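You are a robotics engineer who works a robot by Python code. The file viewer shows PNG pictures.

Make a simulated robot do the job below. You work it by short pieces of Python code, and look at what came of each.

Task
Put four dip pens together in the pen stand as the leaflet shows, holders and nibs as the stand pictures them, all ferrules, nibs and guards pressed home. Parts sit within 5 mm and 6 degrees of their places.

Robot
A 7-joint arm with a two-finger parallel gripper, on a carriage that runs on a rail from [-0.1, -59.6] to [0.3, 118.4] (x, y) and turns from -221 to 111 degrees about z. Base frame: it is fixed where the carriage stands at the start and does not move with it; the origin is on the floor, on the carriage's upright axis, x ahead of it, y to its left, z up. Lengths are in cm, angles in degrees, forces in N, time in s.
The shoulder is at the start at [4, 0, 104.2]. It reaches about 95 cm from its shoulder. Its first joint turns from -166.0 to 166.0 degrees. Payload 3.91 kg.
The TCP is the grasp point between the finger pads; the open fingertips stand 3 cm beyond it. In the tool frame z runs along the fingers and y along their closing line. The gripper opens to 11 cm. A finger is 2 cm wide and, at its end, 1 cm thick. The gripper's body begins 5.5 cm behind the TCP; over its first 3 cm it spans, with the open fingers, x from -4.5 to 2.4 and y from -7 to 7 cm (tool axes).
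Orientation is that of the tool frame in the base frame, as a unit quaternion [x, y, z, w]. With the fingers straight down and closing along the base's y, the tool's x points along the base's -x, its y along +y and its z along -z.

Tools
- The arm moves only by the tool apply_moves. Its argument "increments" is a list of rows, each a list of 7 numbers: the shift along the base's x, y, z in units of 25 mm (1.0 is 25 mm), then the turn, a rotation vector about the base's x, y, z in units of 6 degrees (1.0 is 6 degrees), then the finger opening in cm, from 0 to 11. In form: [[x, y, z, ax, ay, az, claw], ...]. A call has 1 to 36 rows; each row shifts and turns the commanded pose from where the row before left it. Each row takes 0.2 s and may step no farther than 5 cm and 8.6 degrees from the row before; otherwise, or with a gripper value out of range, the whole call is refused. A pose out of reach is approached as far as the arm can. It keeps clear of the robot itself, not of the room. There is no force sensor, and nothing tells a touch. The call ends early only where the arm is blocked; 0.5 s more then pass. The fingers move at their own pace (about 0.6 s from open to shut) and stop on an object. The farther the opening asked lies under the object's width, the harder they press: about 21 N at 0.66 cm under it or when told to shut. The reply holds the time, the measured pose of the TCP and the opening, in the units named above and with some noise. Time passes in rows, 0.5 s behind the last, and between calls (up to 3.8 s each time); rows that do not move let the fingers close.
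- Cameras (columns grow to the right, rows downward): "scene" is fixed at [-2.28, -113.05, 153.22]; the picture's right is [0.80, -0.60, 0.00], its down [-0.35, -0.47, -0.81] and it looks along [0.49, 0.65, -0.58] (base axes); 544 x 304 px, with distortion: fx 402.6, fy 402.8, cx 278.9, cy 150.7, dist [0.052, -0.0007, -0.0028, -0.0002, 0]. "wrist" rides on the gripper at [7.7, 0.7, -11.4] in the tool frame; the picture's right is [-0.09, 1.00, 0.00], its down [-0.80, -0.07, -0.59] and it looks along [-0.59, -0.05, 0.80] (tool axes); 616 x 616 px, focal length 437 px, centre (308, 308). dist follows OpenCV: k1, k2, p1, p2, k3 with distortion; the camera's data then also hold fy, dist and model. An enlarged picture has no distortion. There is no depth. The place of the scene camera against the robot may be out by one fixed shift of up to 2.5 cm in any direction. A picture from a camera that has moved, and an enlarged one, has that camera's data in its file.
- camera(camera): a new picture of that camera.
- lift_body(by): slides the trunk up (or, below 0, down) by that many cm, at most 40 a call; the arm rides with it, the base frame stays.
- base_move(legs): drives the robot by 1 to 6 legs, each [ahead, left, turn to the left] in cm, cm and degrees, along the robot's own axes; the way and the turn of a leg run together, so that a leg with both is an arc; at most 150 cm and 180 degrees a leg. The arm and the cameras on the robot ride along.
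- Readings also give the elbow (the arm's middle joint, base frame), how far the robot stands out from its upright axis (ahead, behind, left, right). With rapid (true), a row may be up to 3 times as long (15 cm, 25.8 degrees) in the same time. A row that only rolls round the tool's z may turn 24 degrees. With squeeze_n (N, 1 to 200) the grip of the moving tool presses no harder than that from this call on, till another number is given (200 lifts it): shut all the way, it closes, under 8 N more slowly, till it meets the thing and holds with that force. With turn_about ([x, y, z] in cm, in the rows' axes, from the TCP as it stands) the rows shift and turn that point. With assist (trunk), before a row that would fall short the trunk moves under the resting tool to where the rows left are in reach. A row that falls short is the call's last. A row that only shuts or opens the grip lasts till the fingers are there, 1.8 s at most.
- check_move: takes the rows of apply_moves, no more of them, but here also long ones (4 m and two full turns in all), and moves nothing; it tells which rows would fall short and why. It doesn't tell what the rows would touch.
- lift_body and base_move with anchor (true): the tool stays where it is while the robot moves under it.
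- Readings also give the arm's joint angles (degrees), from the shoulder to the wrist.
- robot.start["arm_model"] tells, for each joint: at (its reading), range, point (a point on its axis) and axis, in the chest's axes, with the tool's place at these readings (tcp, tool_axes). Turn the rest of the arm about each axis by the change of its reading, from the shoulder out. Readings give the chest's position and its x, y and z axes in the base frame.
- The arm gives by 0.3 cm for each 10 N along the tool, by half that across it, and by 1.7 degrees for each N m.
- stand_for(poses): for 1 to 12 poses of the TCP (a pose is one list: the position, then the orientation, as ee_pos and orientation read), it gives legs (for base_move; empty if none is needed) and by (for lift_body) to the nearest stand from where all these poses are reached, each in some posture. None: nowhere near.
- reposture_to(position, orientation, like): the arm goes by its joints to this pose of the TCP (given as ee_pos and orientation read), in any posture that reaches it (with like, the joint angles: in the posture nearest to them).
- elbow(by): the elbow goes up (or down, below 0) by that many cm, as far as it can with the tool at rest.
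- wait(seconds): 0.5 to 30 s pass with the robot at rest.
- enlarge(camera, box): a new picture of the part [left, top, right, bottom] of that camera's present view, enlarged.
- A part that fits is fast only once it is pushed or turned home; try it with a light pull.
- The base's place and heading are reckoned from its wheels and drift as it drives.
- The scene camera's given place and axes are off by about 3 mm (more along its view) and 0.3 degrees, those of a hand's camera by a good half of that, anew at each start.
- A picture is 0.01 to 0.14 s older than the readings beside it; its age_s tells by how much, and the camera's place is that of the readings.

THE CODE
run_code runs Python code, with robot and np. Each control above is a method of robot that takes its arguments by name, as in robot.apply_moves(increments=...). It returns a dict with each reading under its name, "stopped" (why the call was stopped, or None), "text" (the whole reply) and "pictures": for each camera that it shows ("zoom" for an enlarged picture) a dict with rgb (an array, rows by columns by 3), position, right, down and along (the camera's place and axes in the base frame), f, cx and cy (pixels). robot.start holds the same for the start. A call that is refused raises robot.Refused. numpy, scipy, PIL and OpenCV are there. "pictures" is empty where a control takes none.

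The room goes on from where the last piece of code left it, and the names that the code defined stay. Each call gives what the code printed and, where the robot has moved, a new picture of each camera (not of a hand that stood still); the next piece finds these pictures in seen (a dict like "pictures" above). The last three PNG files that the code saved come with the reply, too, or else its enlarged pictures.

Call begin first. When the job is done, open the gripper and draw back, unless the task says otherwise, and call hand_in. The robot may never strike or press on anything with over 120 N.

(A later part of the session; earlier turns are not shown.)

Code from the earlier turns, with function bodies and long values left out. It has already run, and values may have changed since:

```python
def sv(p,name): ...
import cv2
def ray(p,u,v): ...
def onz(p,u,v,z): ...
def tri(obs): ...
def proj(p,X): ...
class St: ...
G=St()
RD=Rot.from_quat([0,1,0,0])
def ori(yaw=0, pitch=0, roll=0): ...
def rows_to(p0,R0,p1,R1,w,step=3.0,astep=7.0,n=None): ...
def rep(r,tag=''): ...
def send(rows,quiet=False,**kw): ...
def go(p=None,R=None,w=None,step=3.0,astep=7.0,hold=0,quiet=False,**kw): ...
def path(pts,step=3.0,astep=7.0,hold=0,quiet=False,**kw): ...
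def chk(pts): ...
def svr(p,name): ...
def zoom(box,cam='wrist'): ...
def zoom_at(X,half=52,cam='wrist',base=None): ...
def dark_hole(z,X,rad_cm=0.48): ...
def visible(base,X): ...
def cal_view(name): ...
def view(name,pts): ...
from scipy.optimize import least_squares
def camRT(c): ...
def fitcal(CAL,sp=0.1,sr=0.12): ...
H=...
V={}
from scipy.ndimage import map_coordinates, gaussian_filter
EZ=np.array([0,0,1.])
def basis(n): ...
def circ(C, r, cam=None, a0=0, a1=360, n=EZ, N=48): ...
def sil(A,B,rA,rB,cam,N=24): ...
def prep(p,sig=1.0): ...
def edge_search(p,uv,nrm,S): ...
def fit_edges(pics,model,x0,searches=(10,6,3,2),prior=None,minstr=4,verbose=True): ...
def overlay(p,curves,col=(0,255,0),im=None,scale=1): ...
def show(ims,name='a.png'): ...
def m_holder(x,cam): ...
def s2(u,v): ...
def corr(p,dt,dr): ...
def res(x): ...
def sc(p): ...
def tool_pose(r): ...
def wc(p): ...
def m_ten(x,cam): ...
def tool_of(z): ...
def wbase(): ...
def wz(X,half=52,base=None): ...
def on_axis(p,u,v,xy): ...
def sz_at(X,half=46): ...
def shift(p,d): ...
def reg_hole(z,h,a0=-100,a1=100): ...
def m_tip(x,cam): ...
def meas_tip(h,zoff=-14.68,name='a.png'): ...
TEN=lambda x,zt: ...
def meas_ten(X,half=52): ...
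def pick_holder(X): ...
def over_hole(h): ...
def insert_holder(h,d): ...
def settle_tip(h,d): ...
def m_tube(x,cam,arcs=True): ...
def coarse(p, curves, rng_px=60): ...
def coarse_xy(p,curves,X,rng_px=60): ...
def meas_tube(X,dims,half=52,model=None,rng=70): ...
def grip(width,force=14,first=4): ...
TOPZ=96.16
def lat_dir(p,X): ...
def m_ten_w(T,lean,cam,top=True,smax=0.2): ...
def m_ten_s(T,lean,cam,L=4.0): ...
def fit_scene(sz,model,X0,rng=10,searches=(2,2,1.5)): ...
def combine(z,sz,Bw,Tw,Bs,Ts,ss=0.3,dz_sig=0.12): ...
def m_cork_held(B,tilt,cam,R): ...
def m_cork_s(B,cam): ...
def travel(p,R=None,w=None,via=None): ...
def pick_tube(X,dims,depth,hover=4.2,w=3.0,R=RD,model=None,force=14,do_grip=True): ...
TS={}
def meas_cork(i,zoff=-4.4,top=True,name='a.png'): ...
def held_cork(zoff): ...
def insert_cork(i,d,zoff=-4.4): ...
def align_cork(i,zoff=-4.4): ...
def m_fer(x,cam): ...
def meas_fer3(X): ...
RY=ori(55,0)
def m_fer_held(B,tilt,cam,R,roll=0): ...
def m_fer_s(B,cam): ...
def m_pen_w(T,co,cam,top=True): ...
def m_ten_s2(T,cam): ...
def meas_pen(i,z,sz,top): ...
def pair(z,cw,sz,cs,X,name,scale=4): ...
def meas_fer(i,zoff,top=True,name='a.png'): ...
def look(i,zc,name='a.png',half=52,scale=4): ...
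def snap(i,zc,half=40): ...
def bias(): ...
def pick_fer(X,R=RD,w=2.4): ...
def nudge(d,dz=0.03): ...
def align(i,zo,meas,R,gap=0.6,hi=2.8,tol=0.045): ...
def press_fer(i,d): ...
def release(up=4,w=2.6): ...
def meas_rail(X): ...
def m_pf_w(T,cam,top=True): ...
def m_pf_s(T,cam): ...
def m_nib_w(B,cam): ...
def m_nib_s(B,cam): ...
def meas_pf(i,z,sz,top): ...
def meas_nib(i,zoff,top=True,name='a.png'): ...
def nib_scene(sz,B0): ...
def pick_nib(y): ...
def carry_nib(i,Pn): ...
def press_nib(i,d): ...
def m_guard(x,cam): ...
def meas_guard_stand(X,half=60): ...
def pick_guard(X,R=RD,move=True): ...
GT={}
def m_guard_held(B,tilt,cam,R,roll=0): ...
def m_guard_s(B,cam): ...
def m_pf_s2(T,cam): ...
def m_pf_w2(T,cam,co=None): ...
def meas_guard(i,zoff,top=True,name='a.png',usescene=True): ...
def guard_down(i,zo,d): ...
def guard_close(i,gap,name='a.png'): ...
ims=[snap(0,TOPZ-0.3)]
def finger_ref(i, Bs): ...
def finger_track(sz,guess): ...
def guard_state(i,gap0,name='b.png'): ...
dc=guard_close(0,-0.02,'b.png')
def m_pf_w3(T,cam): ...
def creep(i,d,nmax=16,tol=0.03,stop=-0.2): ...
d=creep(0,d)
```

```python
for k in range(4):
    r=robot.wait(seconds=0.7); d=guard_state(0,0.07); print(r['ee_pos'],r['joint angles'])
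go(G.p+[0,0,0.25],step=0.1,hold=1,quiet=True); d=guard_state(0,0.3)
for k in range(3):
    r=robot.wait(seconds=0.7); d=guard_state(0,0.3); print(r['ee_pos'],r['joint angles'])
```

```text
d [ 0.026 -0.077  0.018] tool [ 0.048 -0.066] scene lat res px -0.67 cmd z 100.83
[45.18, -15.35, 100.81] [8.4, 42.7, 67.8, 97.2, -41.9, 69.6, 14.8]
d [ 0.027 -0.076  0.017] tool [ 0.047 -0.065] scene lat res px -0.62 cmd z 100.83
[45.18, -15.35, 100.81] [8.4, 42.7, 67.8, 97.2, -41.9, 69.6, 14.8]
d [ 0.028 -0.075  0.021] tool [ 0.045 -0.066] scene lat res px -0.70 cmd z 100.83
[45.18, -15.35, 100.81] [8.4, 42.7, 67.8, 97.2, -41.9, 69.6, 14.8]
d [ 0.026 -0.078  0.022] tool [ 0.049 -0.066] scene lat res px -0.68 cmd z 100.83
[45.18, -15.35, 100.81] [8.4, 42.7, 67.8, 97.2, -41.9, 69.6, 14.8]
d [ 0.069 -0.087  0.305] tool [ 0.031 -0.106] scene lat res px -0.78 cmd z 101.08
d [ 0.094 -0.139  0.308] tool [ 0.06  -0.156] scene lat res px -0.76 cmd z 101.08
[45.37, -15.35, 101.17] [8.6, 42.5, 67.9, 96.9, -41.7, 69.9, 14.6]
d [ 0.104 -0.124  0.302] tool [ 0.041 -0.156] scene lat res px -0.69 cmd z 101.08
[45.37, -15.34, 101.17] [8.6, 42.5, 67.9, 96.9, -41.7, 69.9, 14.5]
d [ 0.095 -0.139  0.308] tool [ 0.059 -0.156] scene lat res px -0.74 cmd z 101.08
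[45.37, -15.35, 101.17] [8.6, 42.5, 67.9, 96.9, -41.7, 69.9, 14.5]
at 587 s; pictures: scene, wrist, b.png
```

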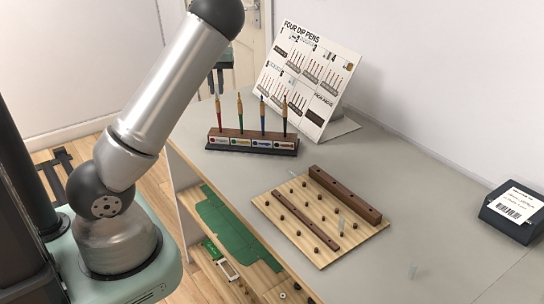

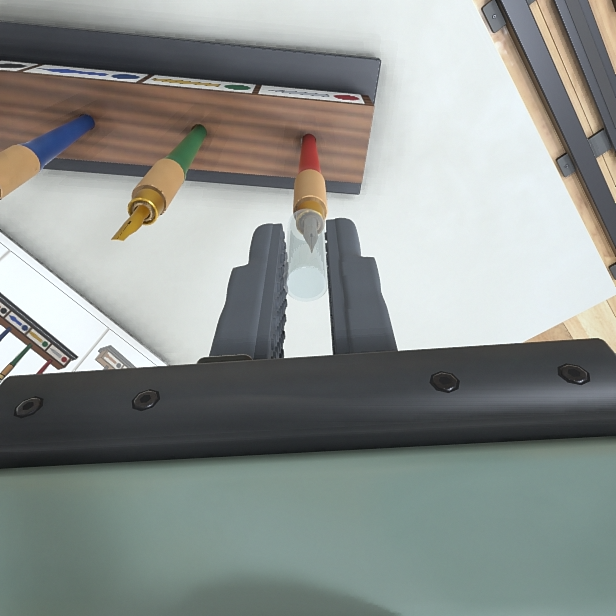

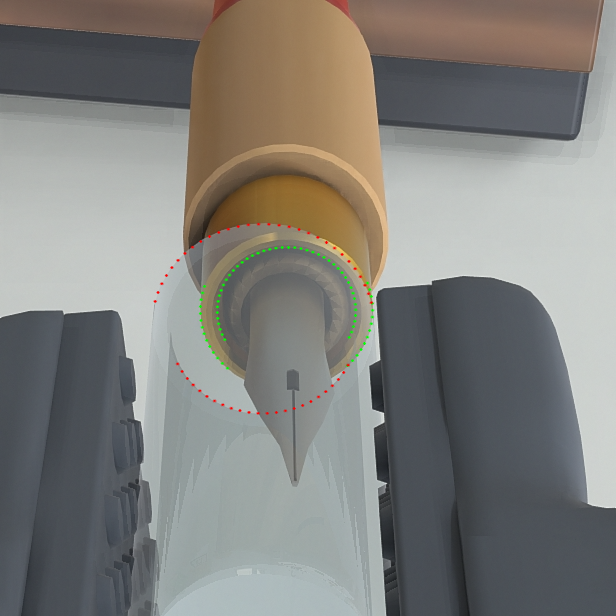

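```python
def seek(i,d,gap=0.1,tol=0.028,nmax=14):
    CS=[G.p-d]
    for k in range(nmax):
        c=np.mean(CS[-5:],0); tgt=c+[0,0,gap]
        if np.linalg.norm(tgt-G.p)<0.05: tgt=tgt+[0,0,0.05 if tgt[2]>=G.p[2] else -0.05]
        go(tgt,step=0.15,hold=5,quiet=True)
        d=guard_state(i,gap)
        if d[2]>0.02: CS.append(G.p-d)
        else: CS.append(G.p-d+[0,0,0.05])
        if np.linalg.norm(d[:2])<tol and d[2]<0.2 or d[2]<-0.08: return d,True
    return d,False
d,ok=seek(0,d)
if ok:
    go(G.p+[0,0,-d[2]-0.25],step=1,hold=4); d=guard_state(0,-0.22)
z,sz=look(0,TOPZ,'c.png')
```

```text
d [-0.144  0.058  0.099] tool [0.035 0.152] scene lat res px -0.55 cmd z 100.87
d [-0.039 -0.031  0.027] tool [0.047 0.014] scene lat res px -0.76 cmd z 100.87
d [-0.018 -0.004  0.092] tool [0.014 0.013] scene lat res px -0.72 cmd z 100.95
 t 592.1 pos [ 45.14 -15.11 100.57] err [-0.381 -0.125 -0.036] rot err [ 0.26  0.   -0.08] w 1.41 J [8.2, 42.8, 67.4, 97.4, -41.9, 69.2, 14.9] chest z 104.25 
d [-0.026 -0.014 -0.304] tool [0.027 0.013] scene lat res px -0.67 cmd z 100.61
at 592 s; pictures: scene, wrist, b.png, c.png
```

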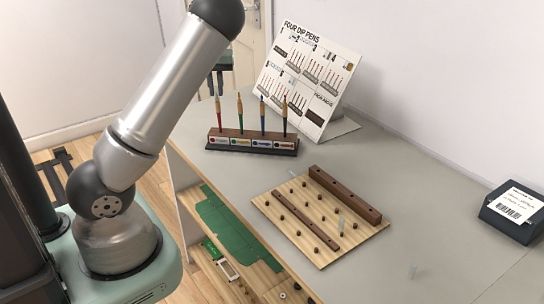

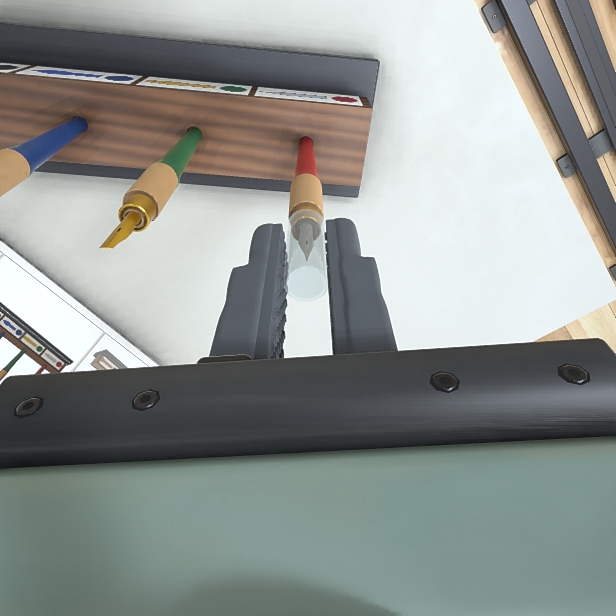

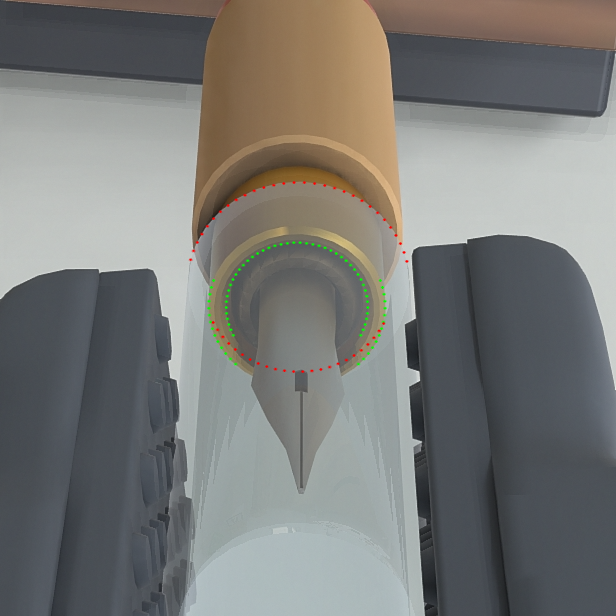

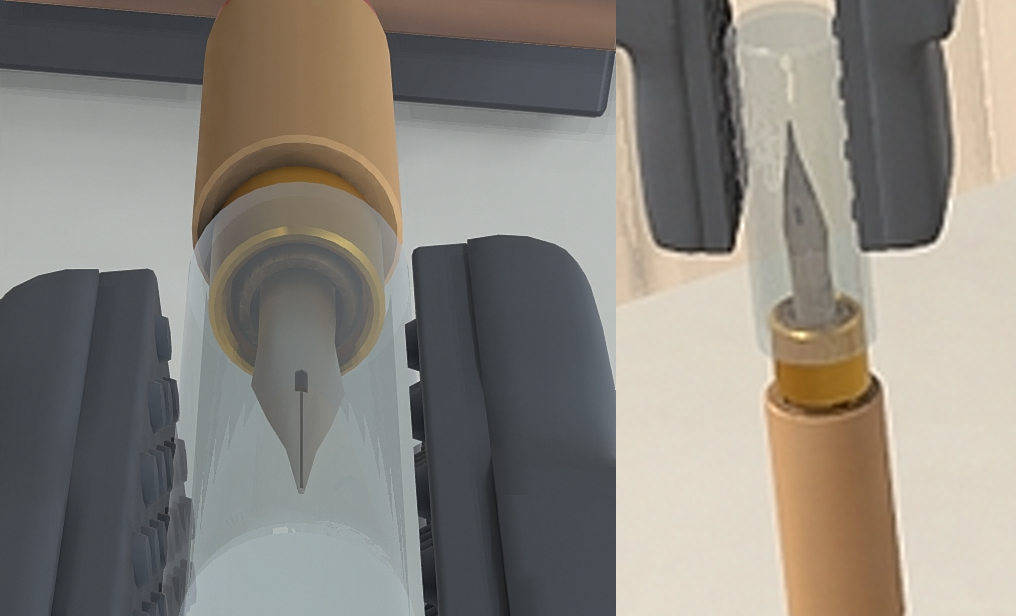

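```python
go(hold=2,squeeze_n=21,quiet=True); ims=[]
for dz in (0.6,0.3,0.3):
    go(G.p+[0,0,-dz],step=0.12,hold=2); ims.append(snap(0,TOPZ-0.3))
show(ims)
```

```text
t 594.3 pos [ 45.22 -15.2   99.93] err [-0.301 -0.215 -0.076] rot err [ 0.26  0.   -0.08] w 1.37 J [8.0, 43.0, 67.0, 97.8, -42.3, 68.5, 15.2] chest z 104.25 
 t 595.4 pos [ 45.18 -15.19  99.9 ] err [-0.341 -0.205  0.194] rot err [ 0.26  0.   -0.08] w 1.36 J [7.9, 43.2, 66.8, 97.9, -42.4, 68.3, 15.3] chest z 104.25 
 t 596.5 pos [ 45.21 -15.17  99.81] err [-0.311 -0.185  0.404] rot err [ 0.15 -0.05 -0.08] w 1.36 J [8.1, 43.7, 67.4, 97.9, -43.2, 68.6, 15.8] chest z 104.27
at 597 s; pictures: scene, wrist, a.png
```

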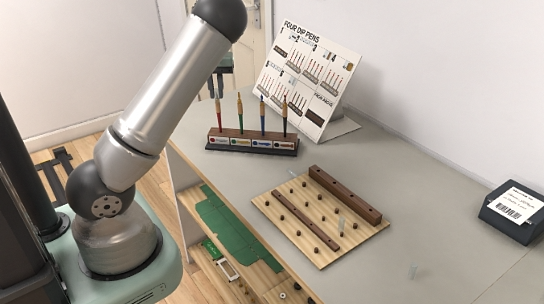

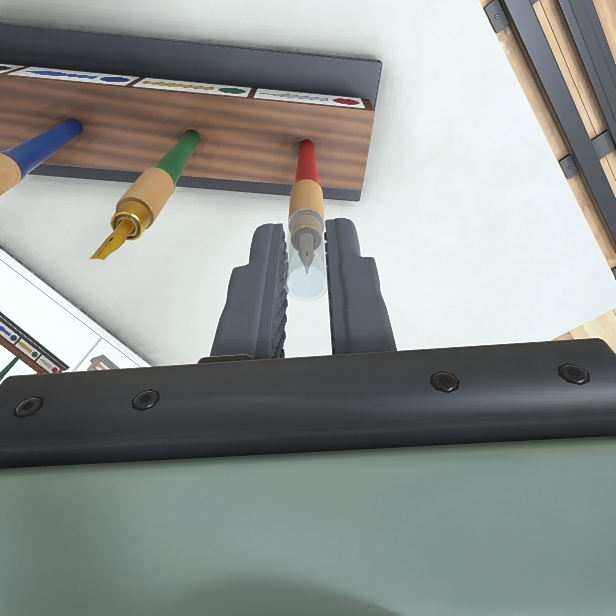

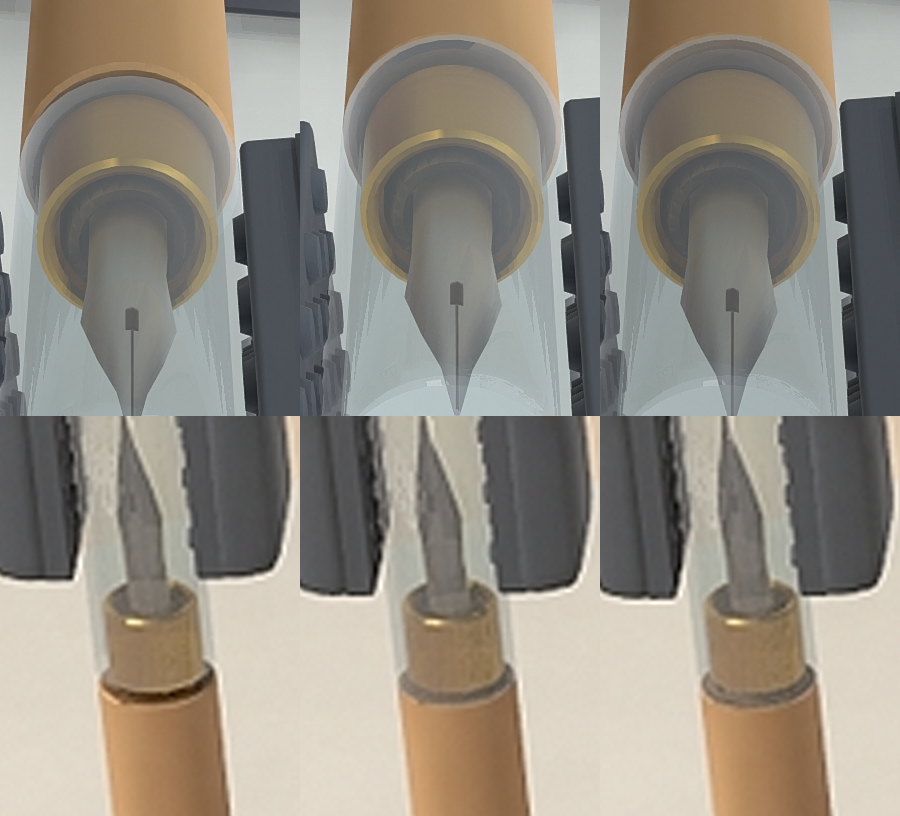

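```python
ims=[]
go(G.p+[0,0,1.0],step=0.15,hold=2); ims.append(snap(0,TOPZ-0.3))
go(G.p+[0,0,-0.6],step=0.15,hold=2); ims.append(snap(0,TOPZ-0.3))
show(ims)
```

```text
t 598.4 pos [ 45.3  -15.2  100.46] err [-0.221 -0.215  0.054] rot err [ 0.36  0.06 -0.08] w 1.36 J [8.1, 43.3, 67.7, 97.3, -42.5, 69.4, 15.3] chest z 104.26 
 t 599.7 pos [ 45.23 -15.25  99.75] err [-0.291 -0.265 -0.056] rot err [ 0.26  0.   -0.08] w 1.36 J [8.1, 43.5, 67.3, 98.0, -42.9, 68.6, 15.6] chest z 104.26
at 600 s; pictures: scene, wrist, a.png
```

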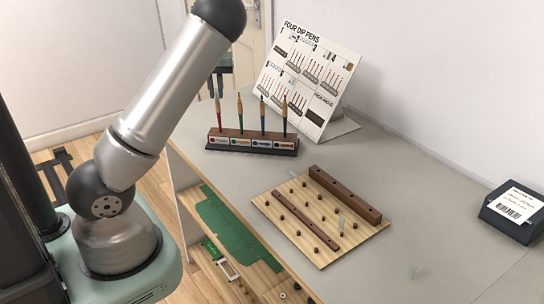

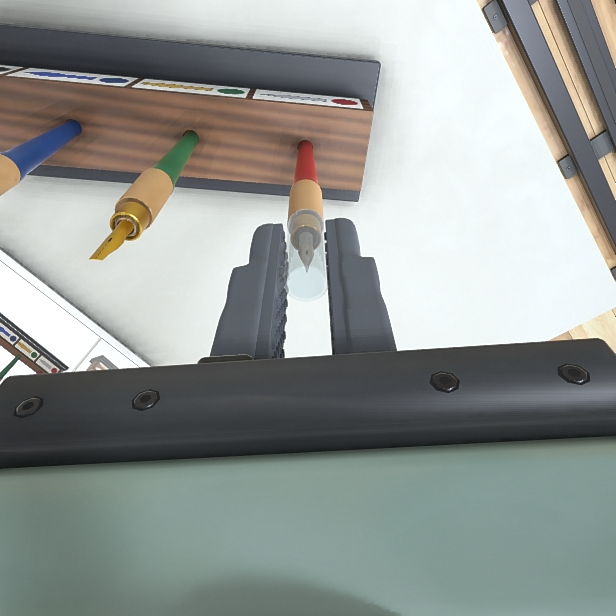

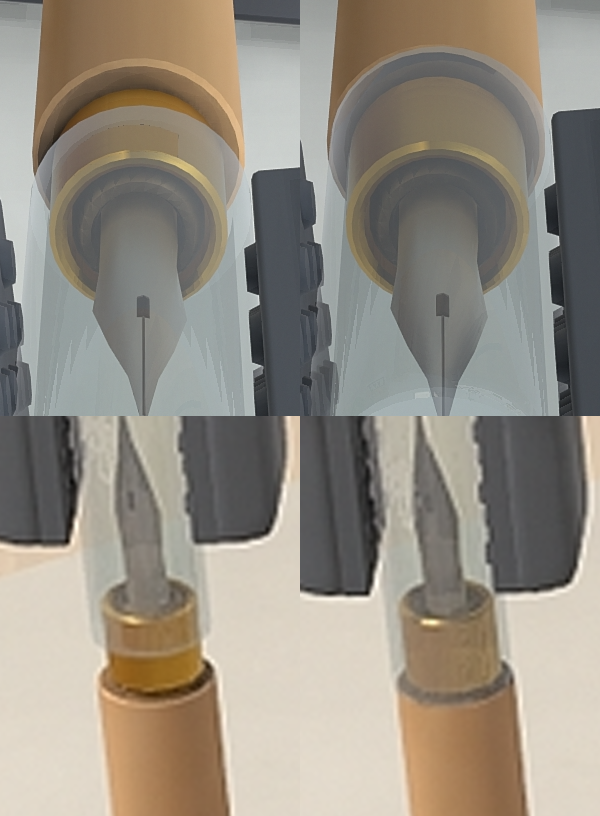

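```python
ims=[]
for dz in (0.4,0.2,0.2):
    go(G.p+[0,0,-dz],step=0.1,hold=4); ims.append(snap(0,TOPZ-0.3))
go(G.p+[0,0,0.75],step=0.15,hold=3); ims.append(snap(0,TOPZ-0.3))
show(ims)
```

```text
t 601.4 pos [ 45.27 -15.13  99.79] err [-0.251 -0.145  0.384] rot err [ 0.31 -0.1  -0.08] w 1.36 J [7.8, 43.6, 67.1, 97.8, -43.0, 68.5, 15.7] chest z 104.26 
 t 602.7 pos [ 45.29 -15.08  99.77] err [-0.231 -0.095  0.564] rot err [ 0.31 -0.1  -0.08] w 1.36 J [7.7, 43.6, 67.0, 97.8, -43.0, 68.4, 15.7] chest z 104.26 
 t 604.0 pos [ 45.14 -15.03  99.66] err [-0.381 -0.045  0.654] rot err [ 0.21 -0.15  0.03] w 1.36 J [7.8, 43.5, 67.0, 98.0, -43.0, 68.2, 15.8] chest z 104.24 
 t 605.7 pos [ 45.25 -15.11  99.8 ] err [-0.271 -0.125  0.044] rot err [0.1  0.05 0.03] w 1.36 J [7.9, 43.4, 67.0, 97.8, -42.7, 68.5, 15.5] chest z 104.29
at 606 s; pictures: scene, wrist, a.png
```

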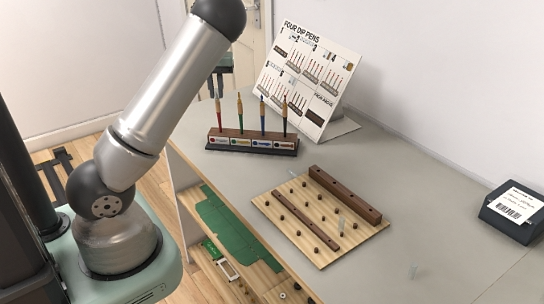

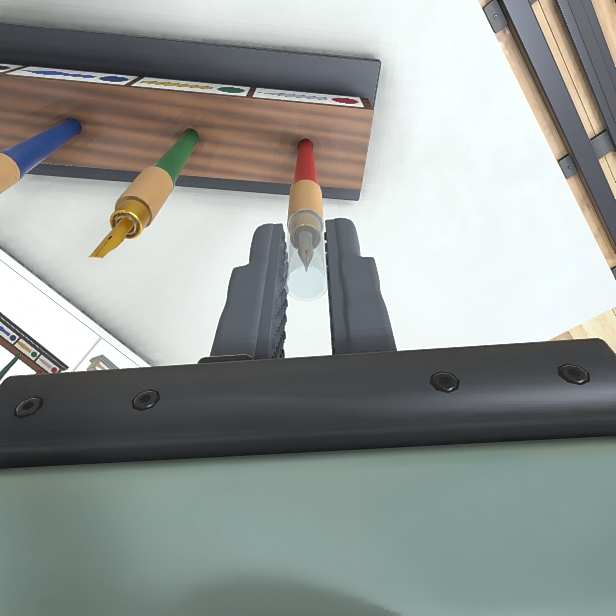

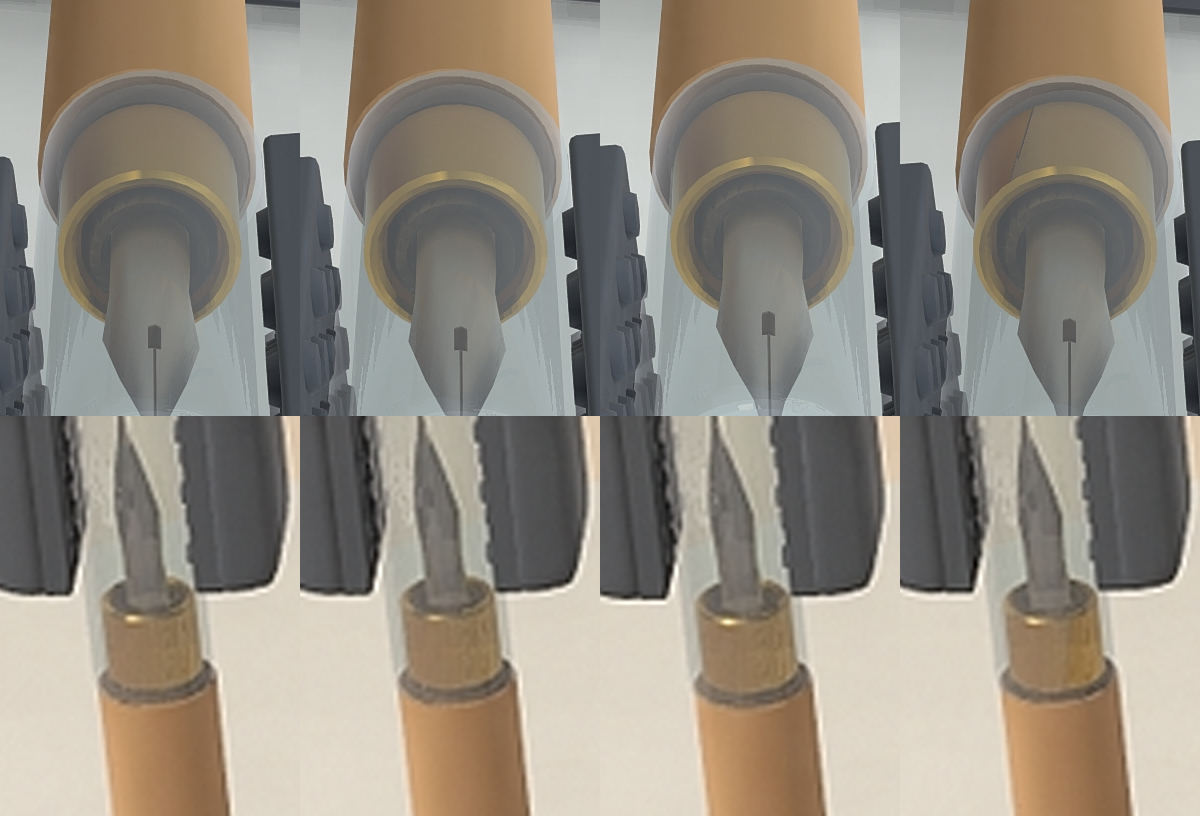

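```python
ims=[]
for dz in (0.25,0.3):
    go(G.p+[0,0,dz],step=0.08,hold=4); ims.append(snap(0,TOPZ-0.3))
go(G.p+[0,0,-0.6],step=0.12,hold=3); ims.append(snap(0,TOPZ-0.3))
show(ims)
```

```text
t 607.4 pos [ 45.28 -15.13  99.87] err [-0.241 -0.145 -0.136] rot err [0.1  0.05 0.03] w 1.36 J [7.9, 43.4, 67.1, 97.7, -42.6, 68.6, 15.4] chest z 104.29 
 t 609.1 pos [ 45.15 -15.15 100.24] err [-0.371 -0.165 -0.066] rot err [0.1  0.05 0.03] w 1.36 J [8.1, 43.0, 67.3, 97.6, -42.3, 68.9, 15.2] chest z 104.29 
 t 610.8 pos [ 45.2  -15.    99.79] err [-0.321 -0.015  0.084] rot err [0.1  0.05 0.03] w 1.36 J [7.7, 43.4, 66.8, 97.7, -42.6, 68.5, 15.4] chest z 104.29
at 611 s; pictures: scene, wrist, a.png
```

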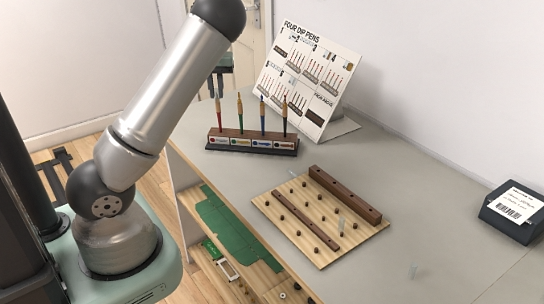

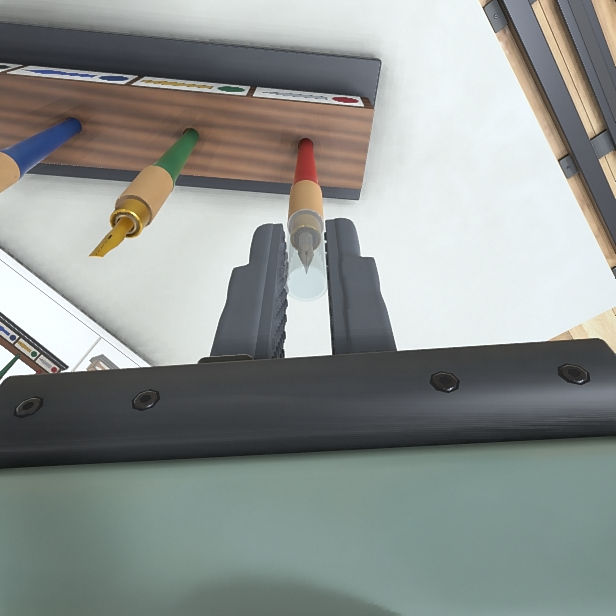

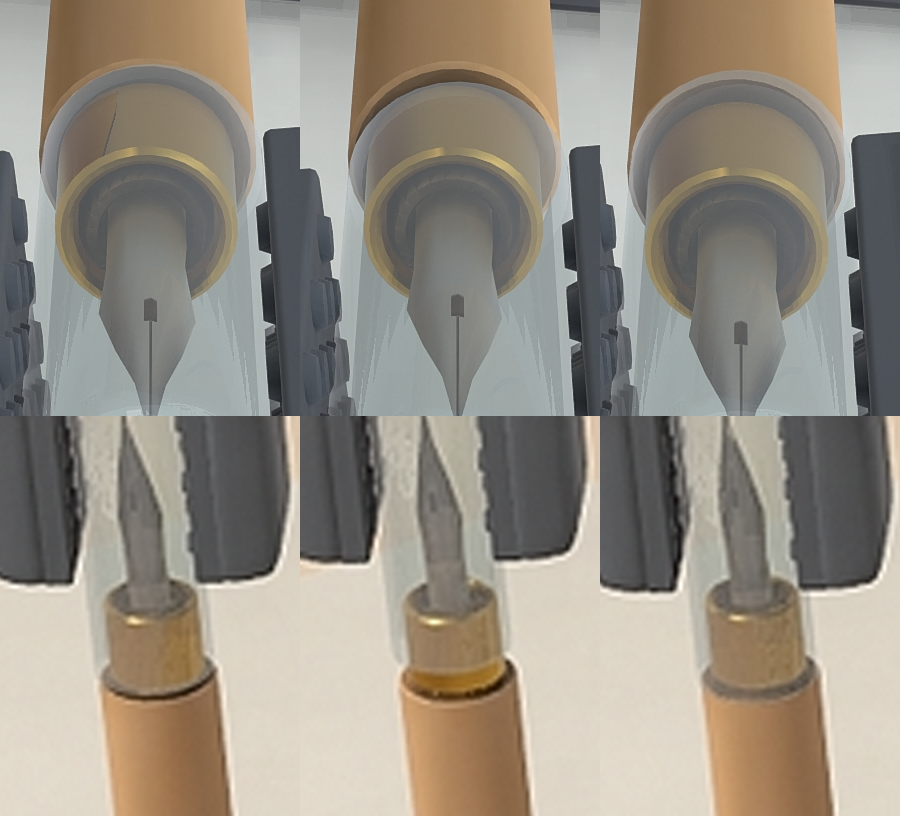

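```python
go(w=3.0,hold=5,quiet=True)
z,sz=look(0,TOPZ+0.5,'a.png')
go(G.p+[0,0,3.6],step=1,hold=4)
z,sz=look(0,TOPZ+0.8,'b.png')
```

```text
t 614.1 pos [ 45.39 -15.17 103.19] err [-0.131 -0.185 -0.116] rot err [0.1  0.05 0.03] w 2.99 J [8.9, 41.6, 69.2, 95.1, -40.5, 72.4, 13.7] chest z 104.26
at 614 s; pictures: scene, wrist, a.png, b.png
```

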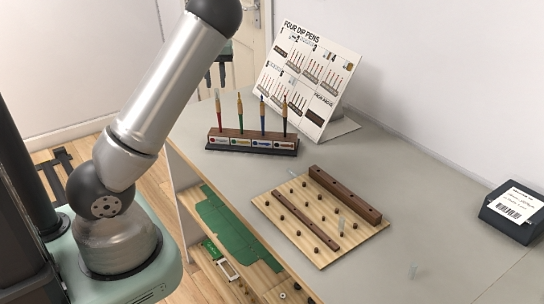

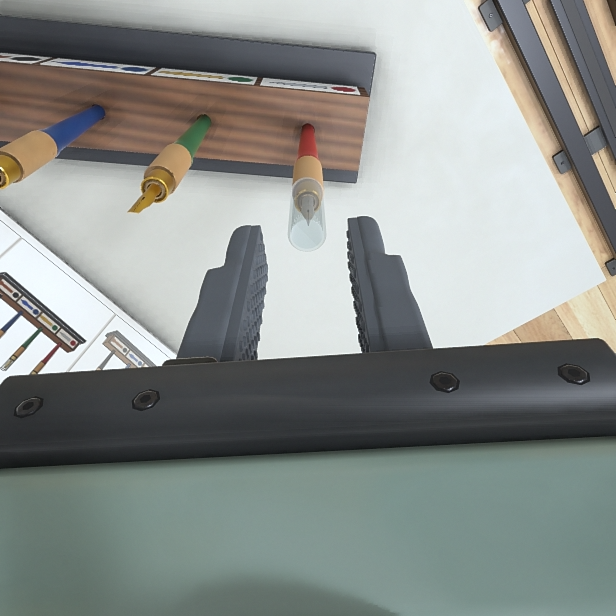

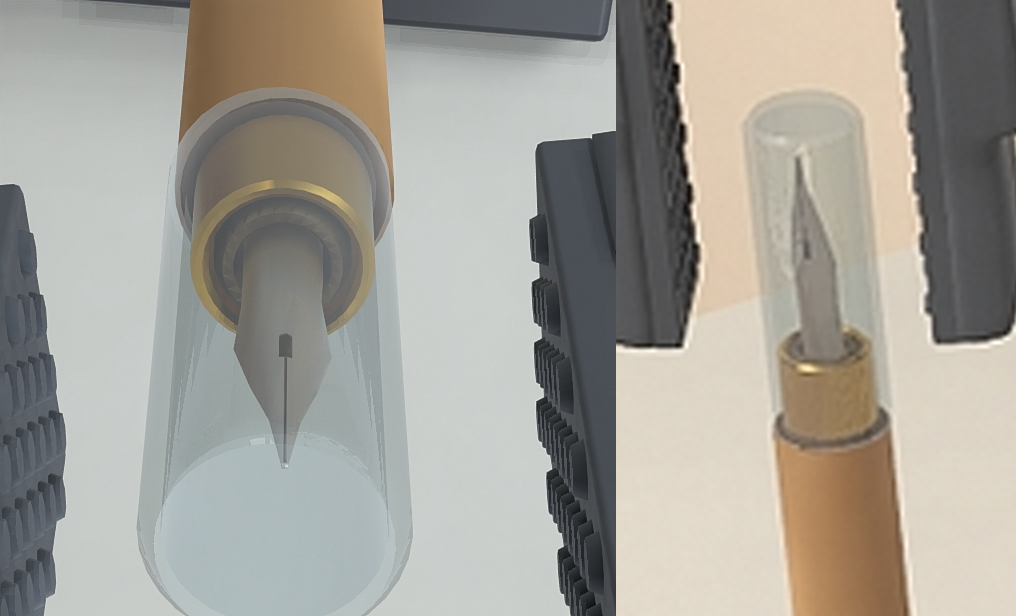

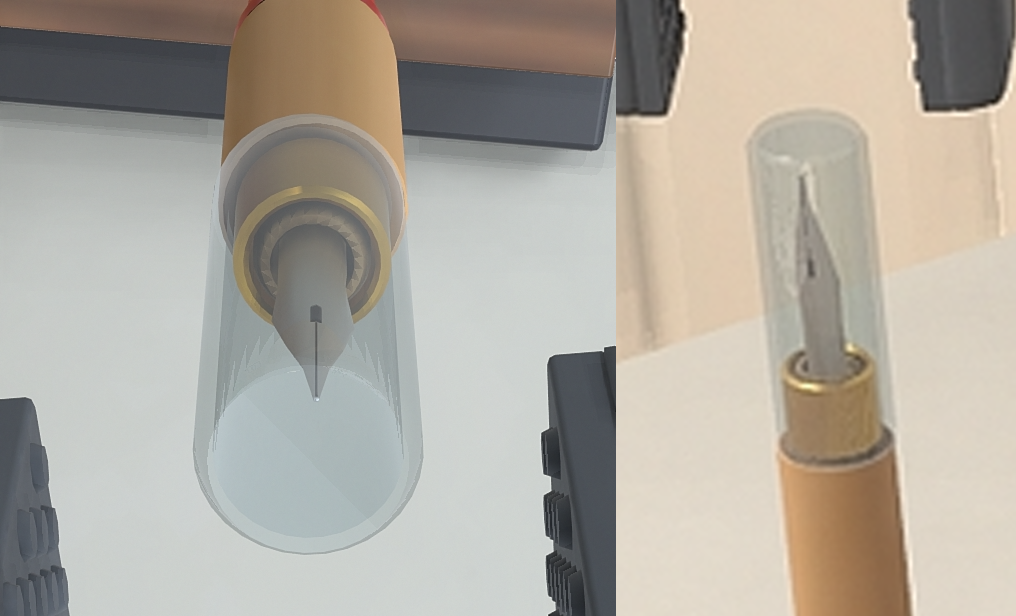

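```python
GTOP=TOPZ-1.1+4.25
Xm,tp,im=meas_guard_stand([H[0][0],H[0][1],GTOP]); d=Xm-tp; print(d); show(im,'b.png')
assert np.linalg.norm(d[:2])<0.3
go(G.p+[d[0],d[1],0],hold=1,quiet=True)
go(w=0.0,hold=8,squeeze_n=21,quiet=True)
go([G.p[0],G.p[1],GTOP+3.0+0.1],step=0.2,hold=3)
def snap2(i,zc):
    T0=np.array([H[i][0],H[i][1],zc]); sz=sz_at(T0); u,v=proj(sz,T0).astype(int)
    return overlay(sz,[],scale=4)[4*v-300:4*v+300,4*u-130:4*u+130]
ims=[snap2(0,TOPZ+1)]
for dz in (0.4,0.3,0.3):
    go(G.p+[0,0,-dz],step=0.1,hold=4); ims.append(snap2(0,TOPZ+1))
go(G.p+[0,0,1.6],step=0.2,hold=3); ims.append(snap2(0,TOPZ+1))
show(ims)
```

```text
fit [ 45.242 -14.978] med|r| 0.30 n 92/92
[-0.029  0.064 -3.927]
 t 618.5 pos [ 45.24 -15.04 102.55] err [-0.252 -0.119  0.14 ] rot err [0.1  0.05 0.03] w 0.0 J [8.4, 41.8, 68.7, 95.8, -40.8, 71.4, 14.2] chest z 104.26 
 t 620.2 pos [ 45.26 -15.02 102.38] err [-0.232 -0.099  0.37 ] rot err [0.26 0.   0.03] w 0.0 J [8.3, 41.9, 68.5, 95.8, -40.9, 71.2, 14.3] chest z 104.27 
 t 621.7 pos [ 45.21 -15.07 102.35] err [-0.282 -0.149  0.64 ] rot err [ 0.36 -0.2   0.03] w 0.0 J [8.4, 41.8, 68.5, 96.0, -40.9, 71.0, 14.3] chest z 104.3 
 t 623.2 pos [ 45.16 -14.91 102.39] err [-0.332  0.011  0.98 ] rot err [ 0.36 -0.2  -0.08] w 0.0 J [8.4, 41.8, 68.5, 96.1, -40.9, 70.8, 14.3] chest z 104.3 
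 t 625.5 pos [ 45.19 -14.95 103.11] err [-0.302 -0.029  0.1  ] rot err [0.   0.   0.03] w 0.0 J [8.9, 41.6, 69.5, 95.4, -40.6, 72.3, 14.1] chest z 104.17
at 626 s; pictures: scene, wrist, b.png, a.png
```

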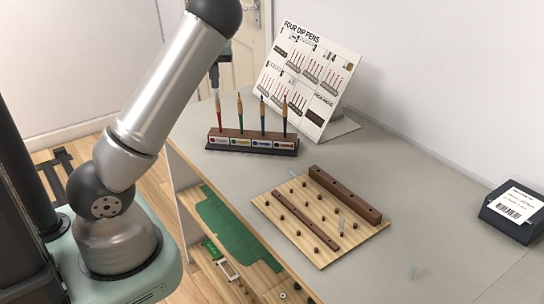

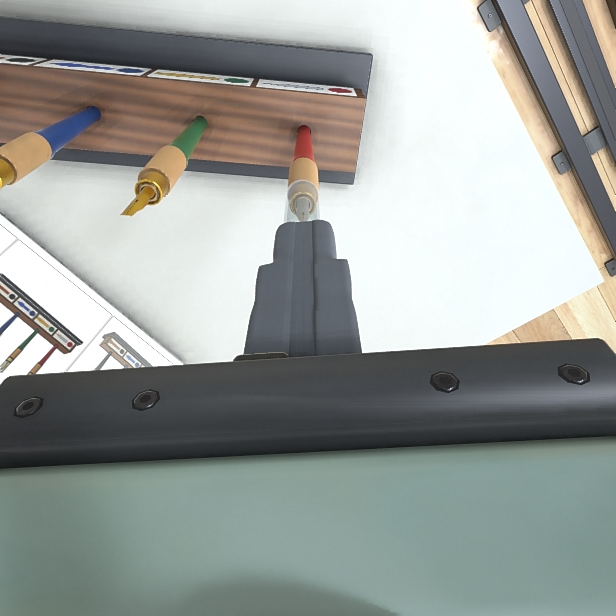

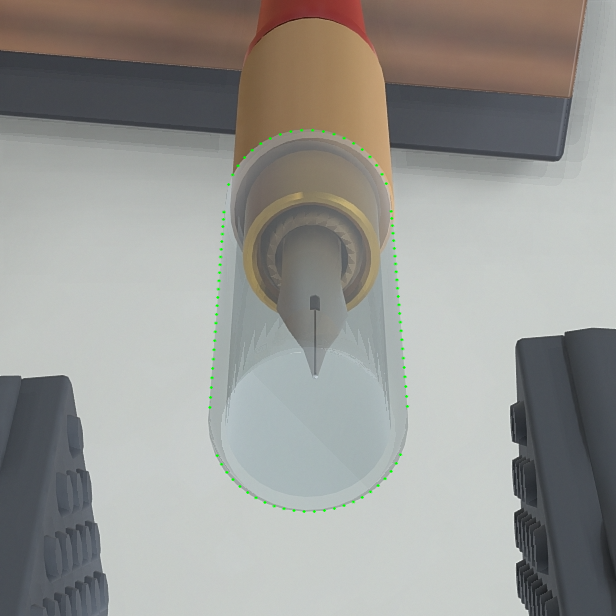

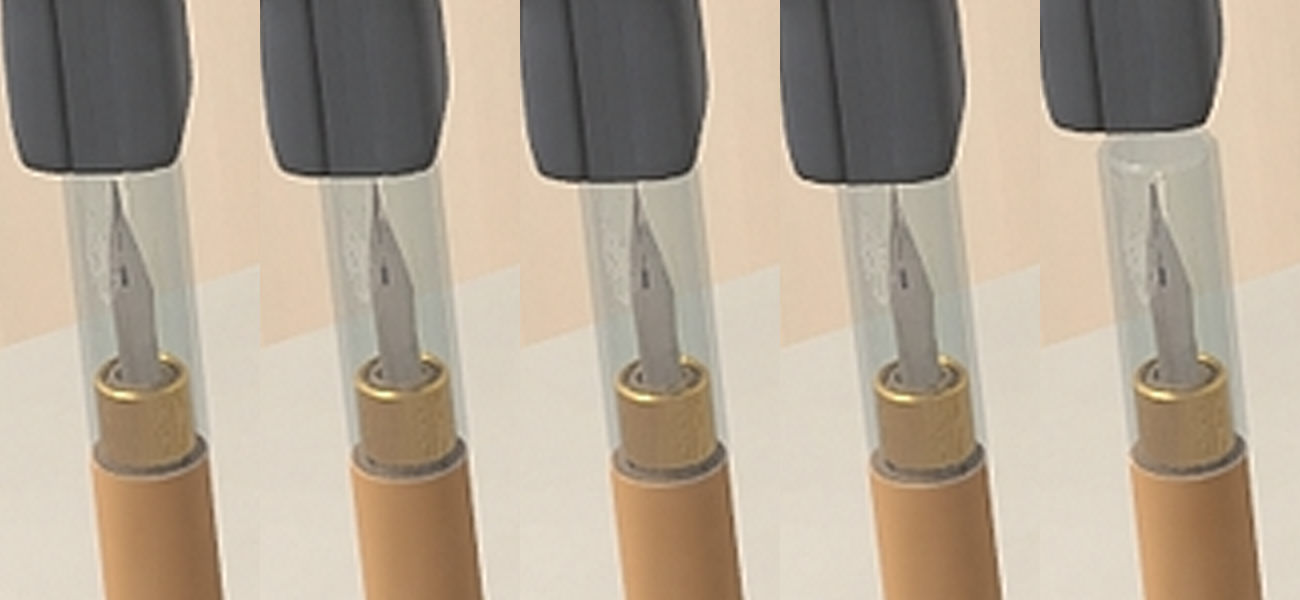

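```python
def pull_test(i,depth=0.8,lift=0.5,force=4):
    go(w=3.0,hold=5,quiet=True)
    Xm,tp,im=meas_guard_stand([H[i][0],H[i][1],GTOP]); d=Xm-tp; print(d)
    assert np.linalg.norm(d[:2])<0.35
    go([G.p[0]+0.7*d[0],G.p[1]+0.7*d[1],GTOP+3.0-depth],step=0.5,hold=4,quiet=True)
    go(w=2.0,hold=2,quiet=True); go(w=0.0,hold=5,squeeze_n=force)
    ims=[snap2(i,TOPZ+1)]
    go(G.p+[0,0,lift],step=0.1,hold=4); ims.append(snap2(i,TOPZ+1))
    go(G.p+[0,0,-lift-0.05],step=0.1,hold=3); ims.append(snap2(i,TOPZ+1))
    show(ims)
pull_test(0)
```

```text
fit [ 45.353 -14.988] med|r| 0.28 n 91/92
[ 0.165 -0.037 -3.791]
 t 631.6 pos [ 45.31 -15.11 101.57] err [-0.297 -0.163  0.06 ] rot err [0.   0.   0.03] w 1.46 J [8.4, 42.4, 68.3, 96.4, -41.5, 70.6, 14.6] chest z 104.17 
 t 633.5 pos [ 45.3  -15.03 102.01] err [-0.307 -0.083  0.   ] rot err [0.   0.   0.03] w 1.46 J [8.5, 42.1, 68.5, 96.0, -41.1, 71.1, 14.2] chest z 104.17 
 t 635.4 pos [ 45.45 -14.98 101.59] err [-0.157 -0.033  0.13 ] rot err [0.   0.   0.03] w 1.46 J [8.3, 42.3, 68.1, 96.4, -41.4, 70.4, 14.5] chest z 104.17
at 635 s; pictures: scene, wrist, a.png
```

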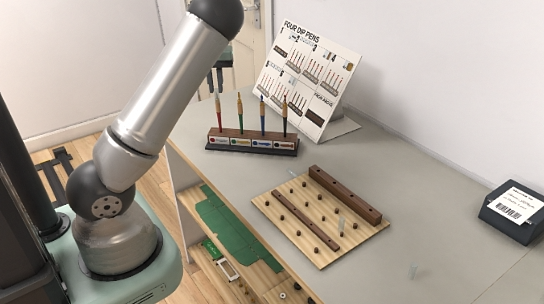

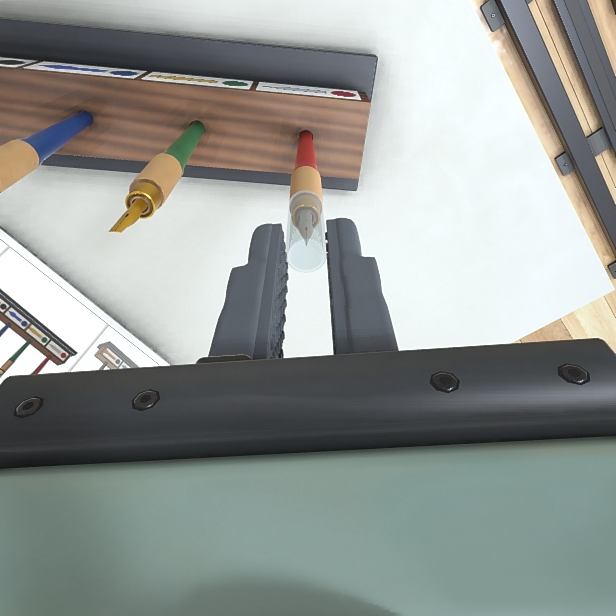

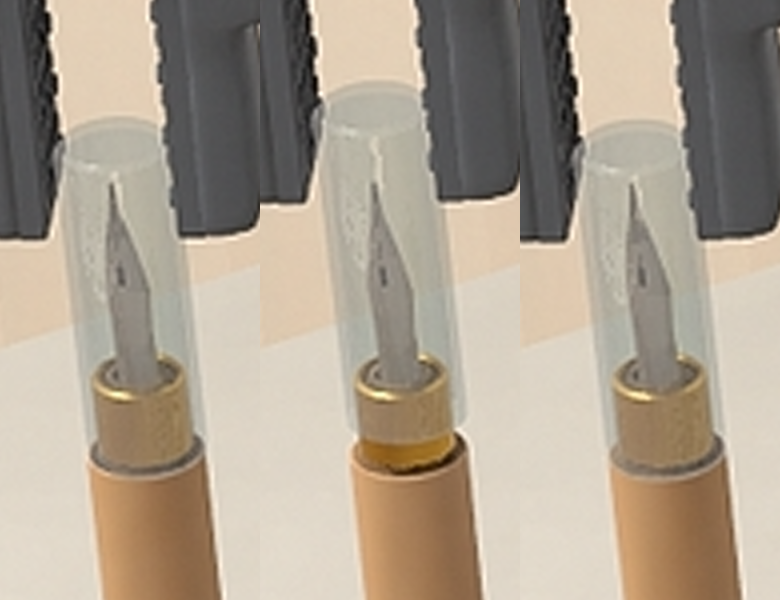

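```python
go(w=3.0,hold=5,quiet=True,squeeze_n=20); go(G.p+[0,0,3],step=1,quiet=True)
X2=tri([(V['E'],142,70),(V['A'],165,47),(V['B'],194,232)]); print(X2)
X2=np.array([X2[0][0],X2[0][1],84.92])
travel([X2[0]+0.2,X2[1]+0.25,X2[2]+0.6+4.5],RD,3.0)
Xm,tp,im=meas_guard_stand(X2); print(Xm,Xm-tp)
sz=sz_at(Xm-[0,0,2]); show([im,overlay(sz,[],scale=2)[:,240:850]])
```

```text
(array([ 48.701, -66.246,  84.941]), [0.075, 0.05, 0.104])
 t 643.3 pos [ 48.41 -65.95  90.07] err [-0.491  0.046  0.05 ] rot err [-0.23 -0.23 -0.11] w 3.07 J [65.3, 43.9, 56.2, 109.3, -46.4, 52.9, 14.2] chest z 104.22 
fit [ 48.7 -66.1] med|r| 0.57 n 92/92
[ 48.7  -66.1   84.92] [ 0.241 -0.202 -5.054]
at 643 s; pictures: scene, wrist, a.png
```

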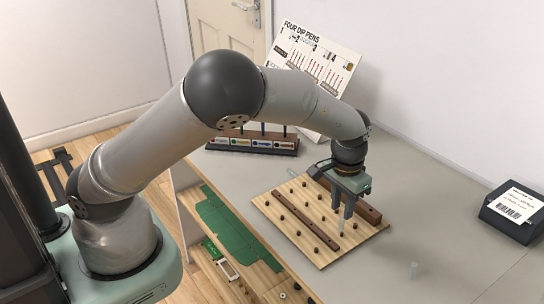

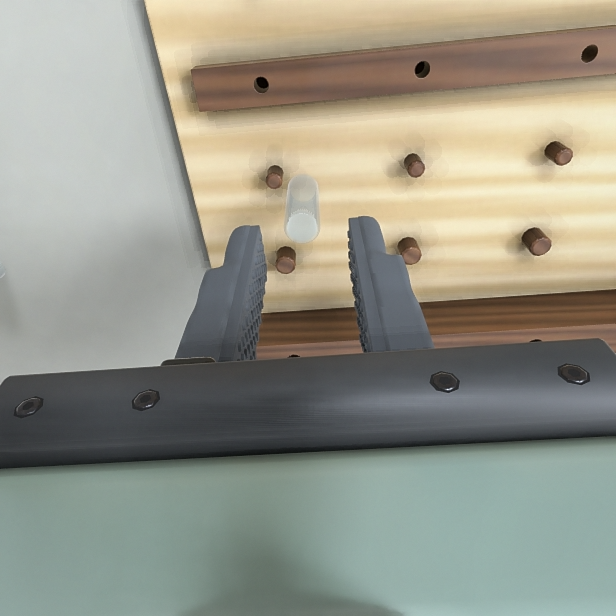

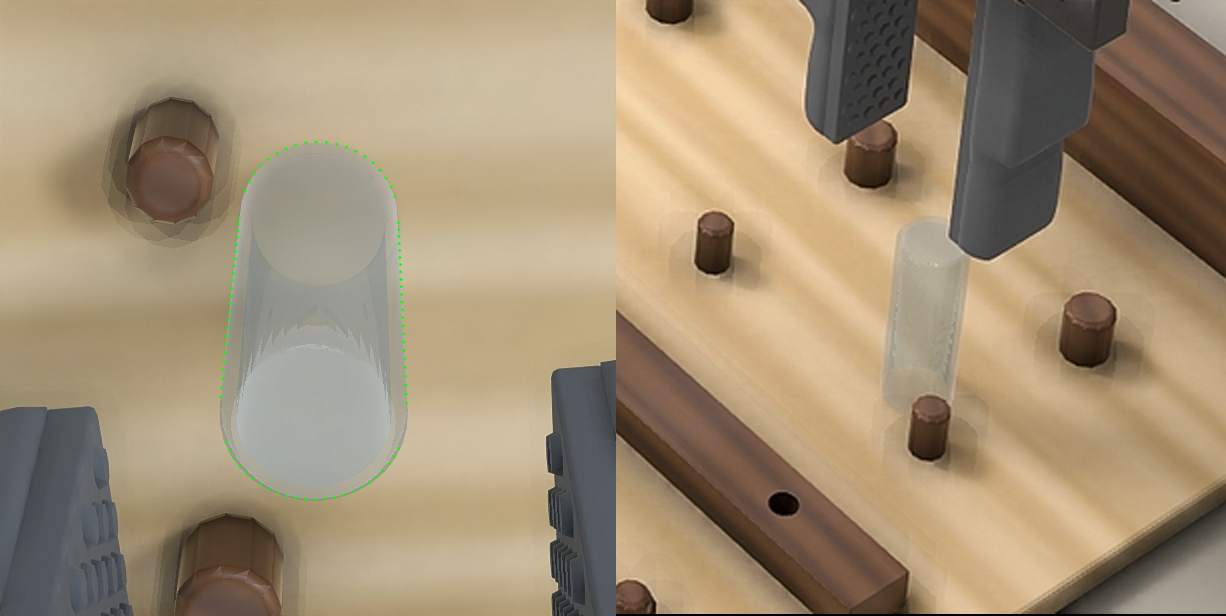

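```python
def guard_down(i,zo,d):
    assert np.linalg.norm(d[:2])<0.7
    for k in range(4):
        n=np.linalg.norm(d[:2])
        if n<0.09: break
        go(G.p-[0.85*d[0],0.85*d[1],max(0,d[2]-3.6)*0.6],hold=4,quiet=True); d=meas_guard(i,zo)
    assert np.linalg.norm(d[:2])<0.15
    go(G.p-[0.5*d[0],0.5*d[1],d[2]-0.8],step=0.5,hold=5,quiet=True)
    d=meas_guard(i,zo,top=False,name='b.png')
    GT['Ts']=TS[i].copy(); finger_ref(i,TS[i]+d)
    return d
def carry_guard(i,zo,R=RY):
    travel([H[i][0]+0.2,H[i][1]+0.2,TOPZ-zo+4.0],R); go(hold=2,quiet=True)
    d=meas_guard(i,zo)
    return guard_down(i,zo,d)
ZO=pick_guard(Xm,move=False); print(ZO)
d=carry_guard(1,ZO)
```

```text
fit [ 48.701 -66.1  ] med|r| 0.55 n 92/92
offset [ 0.242 -0.201 -5.054]
 t 645.4 pos [ 48.9  -66.23  85.57] err [-0.219 -0.053  0.05 ] rot err [-0.23 -0.23 -0.11] w 3.07 J [62.5, 48.4, 52.0, 109.3, -51.3, 49.1, 17.1] chest z 104.31 
fit [ 48.832 -66.185] med|r| 1.18 n 85/92
offset [ 0.014  0.062 -0.736]
 t 648.3 pos [ 48.9  -66.23  85.57] err [-0.219 -0.053  0.05 ] rot err [-0.23 -0.23 -0.11] w 1.43 J [62.5, 48.4, 52.0, 109.3, -51.3, 49.1, 17.1] chest z 104.31 
-4.98609144331202
 t 655.0 pos [ 50.05 -19.85 105.07] err [-0.276 -0.204 -0.076] rot err [ 0.15  0.21 -0.38] w 1.43 J [14.7, 43.2, 70.8, 90.4, -41.3, 76.6, 6.6] chest z 104.33 
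held in tool [0.095 0.014 4.74 ] tilt [0.147 0.09 ]
wrist d [-0.092 -0.012  4.253] | scene lat -0.080 dz 4.268 | joint d [-0.098 -0.016  4.269] T [ 50.103 -19.842  96.144] chi 0.4
held in tool [0.096 0.014 4.74 ] tilt [0.147 0.091]
wrist d [-0.117 -0.049  3.965] | scene lat -0.085 dz 3.903 | joint d [-0.095 -0.014  3.865] T [ 50.113 -19.82   96.132] chi 2.2
held in tool [0.095 0.014 4.741] tilt [0.144 0.086]
wrist d [0.058 0.018 3.73 ] | scene lat 0.062 dz 3.757 | joint d [0.061 0.01  3.745] T [ 50.106 -19.853  96.15 ] chi 1.0
held in tool [0.095 0.014 4.741] tilt [0.144 0.086]
wrist d [0.034 0.062 0.687] | scene lat 0.007 dz 0.716 | joint d [0.031 0.053 0.71 ] T [ 50.109 -19.842  96.145] chi 0.4
at 660 s; pictures: scene, wrist, c.png, a.png, b.png
```

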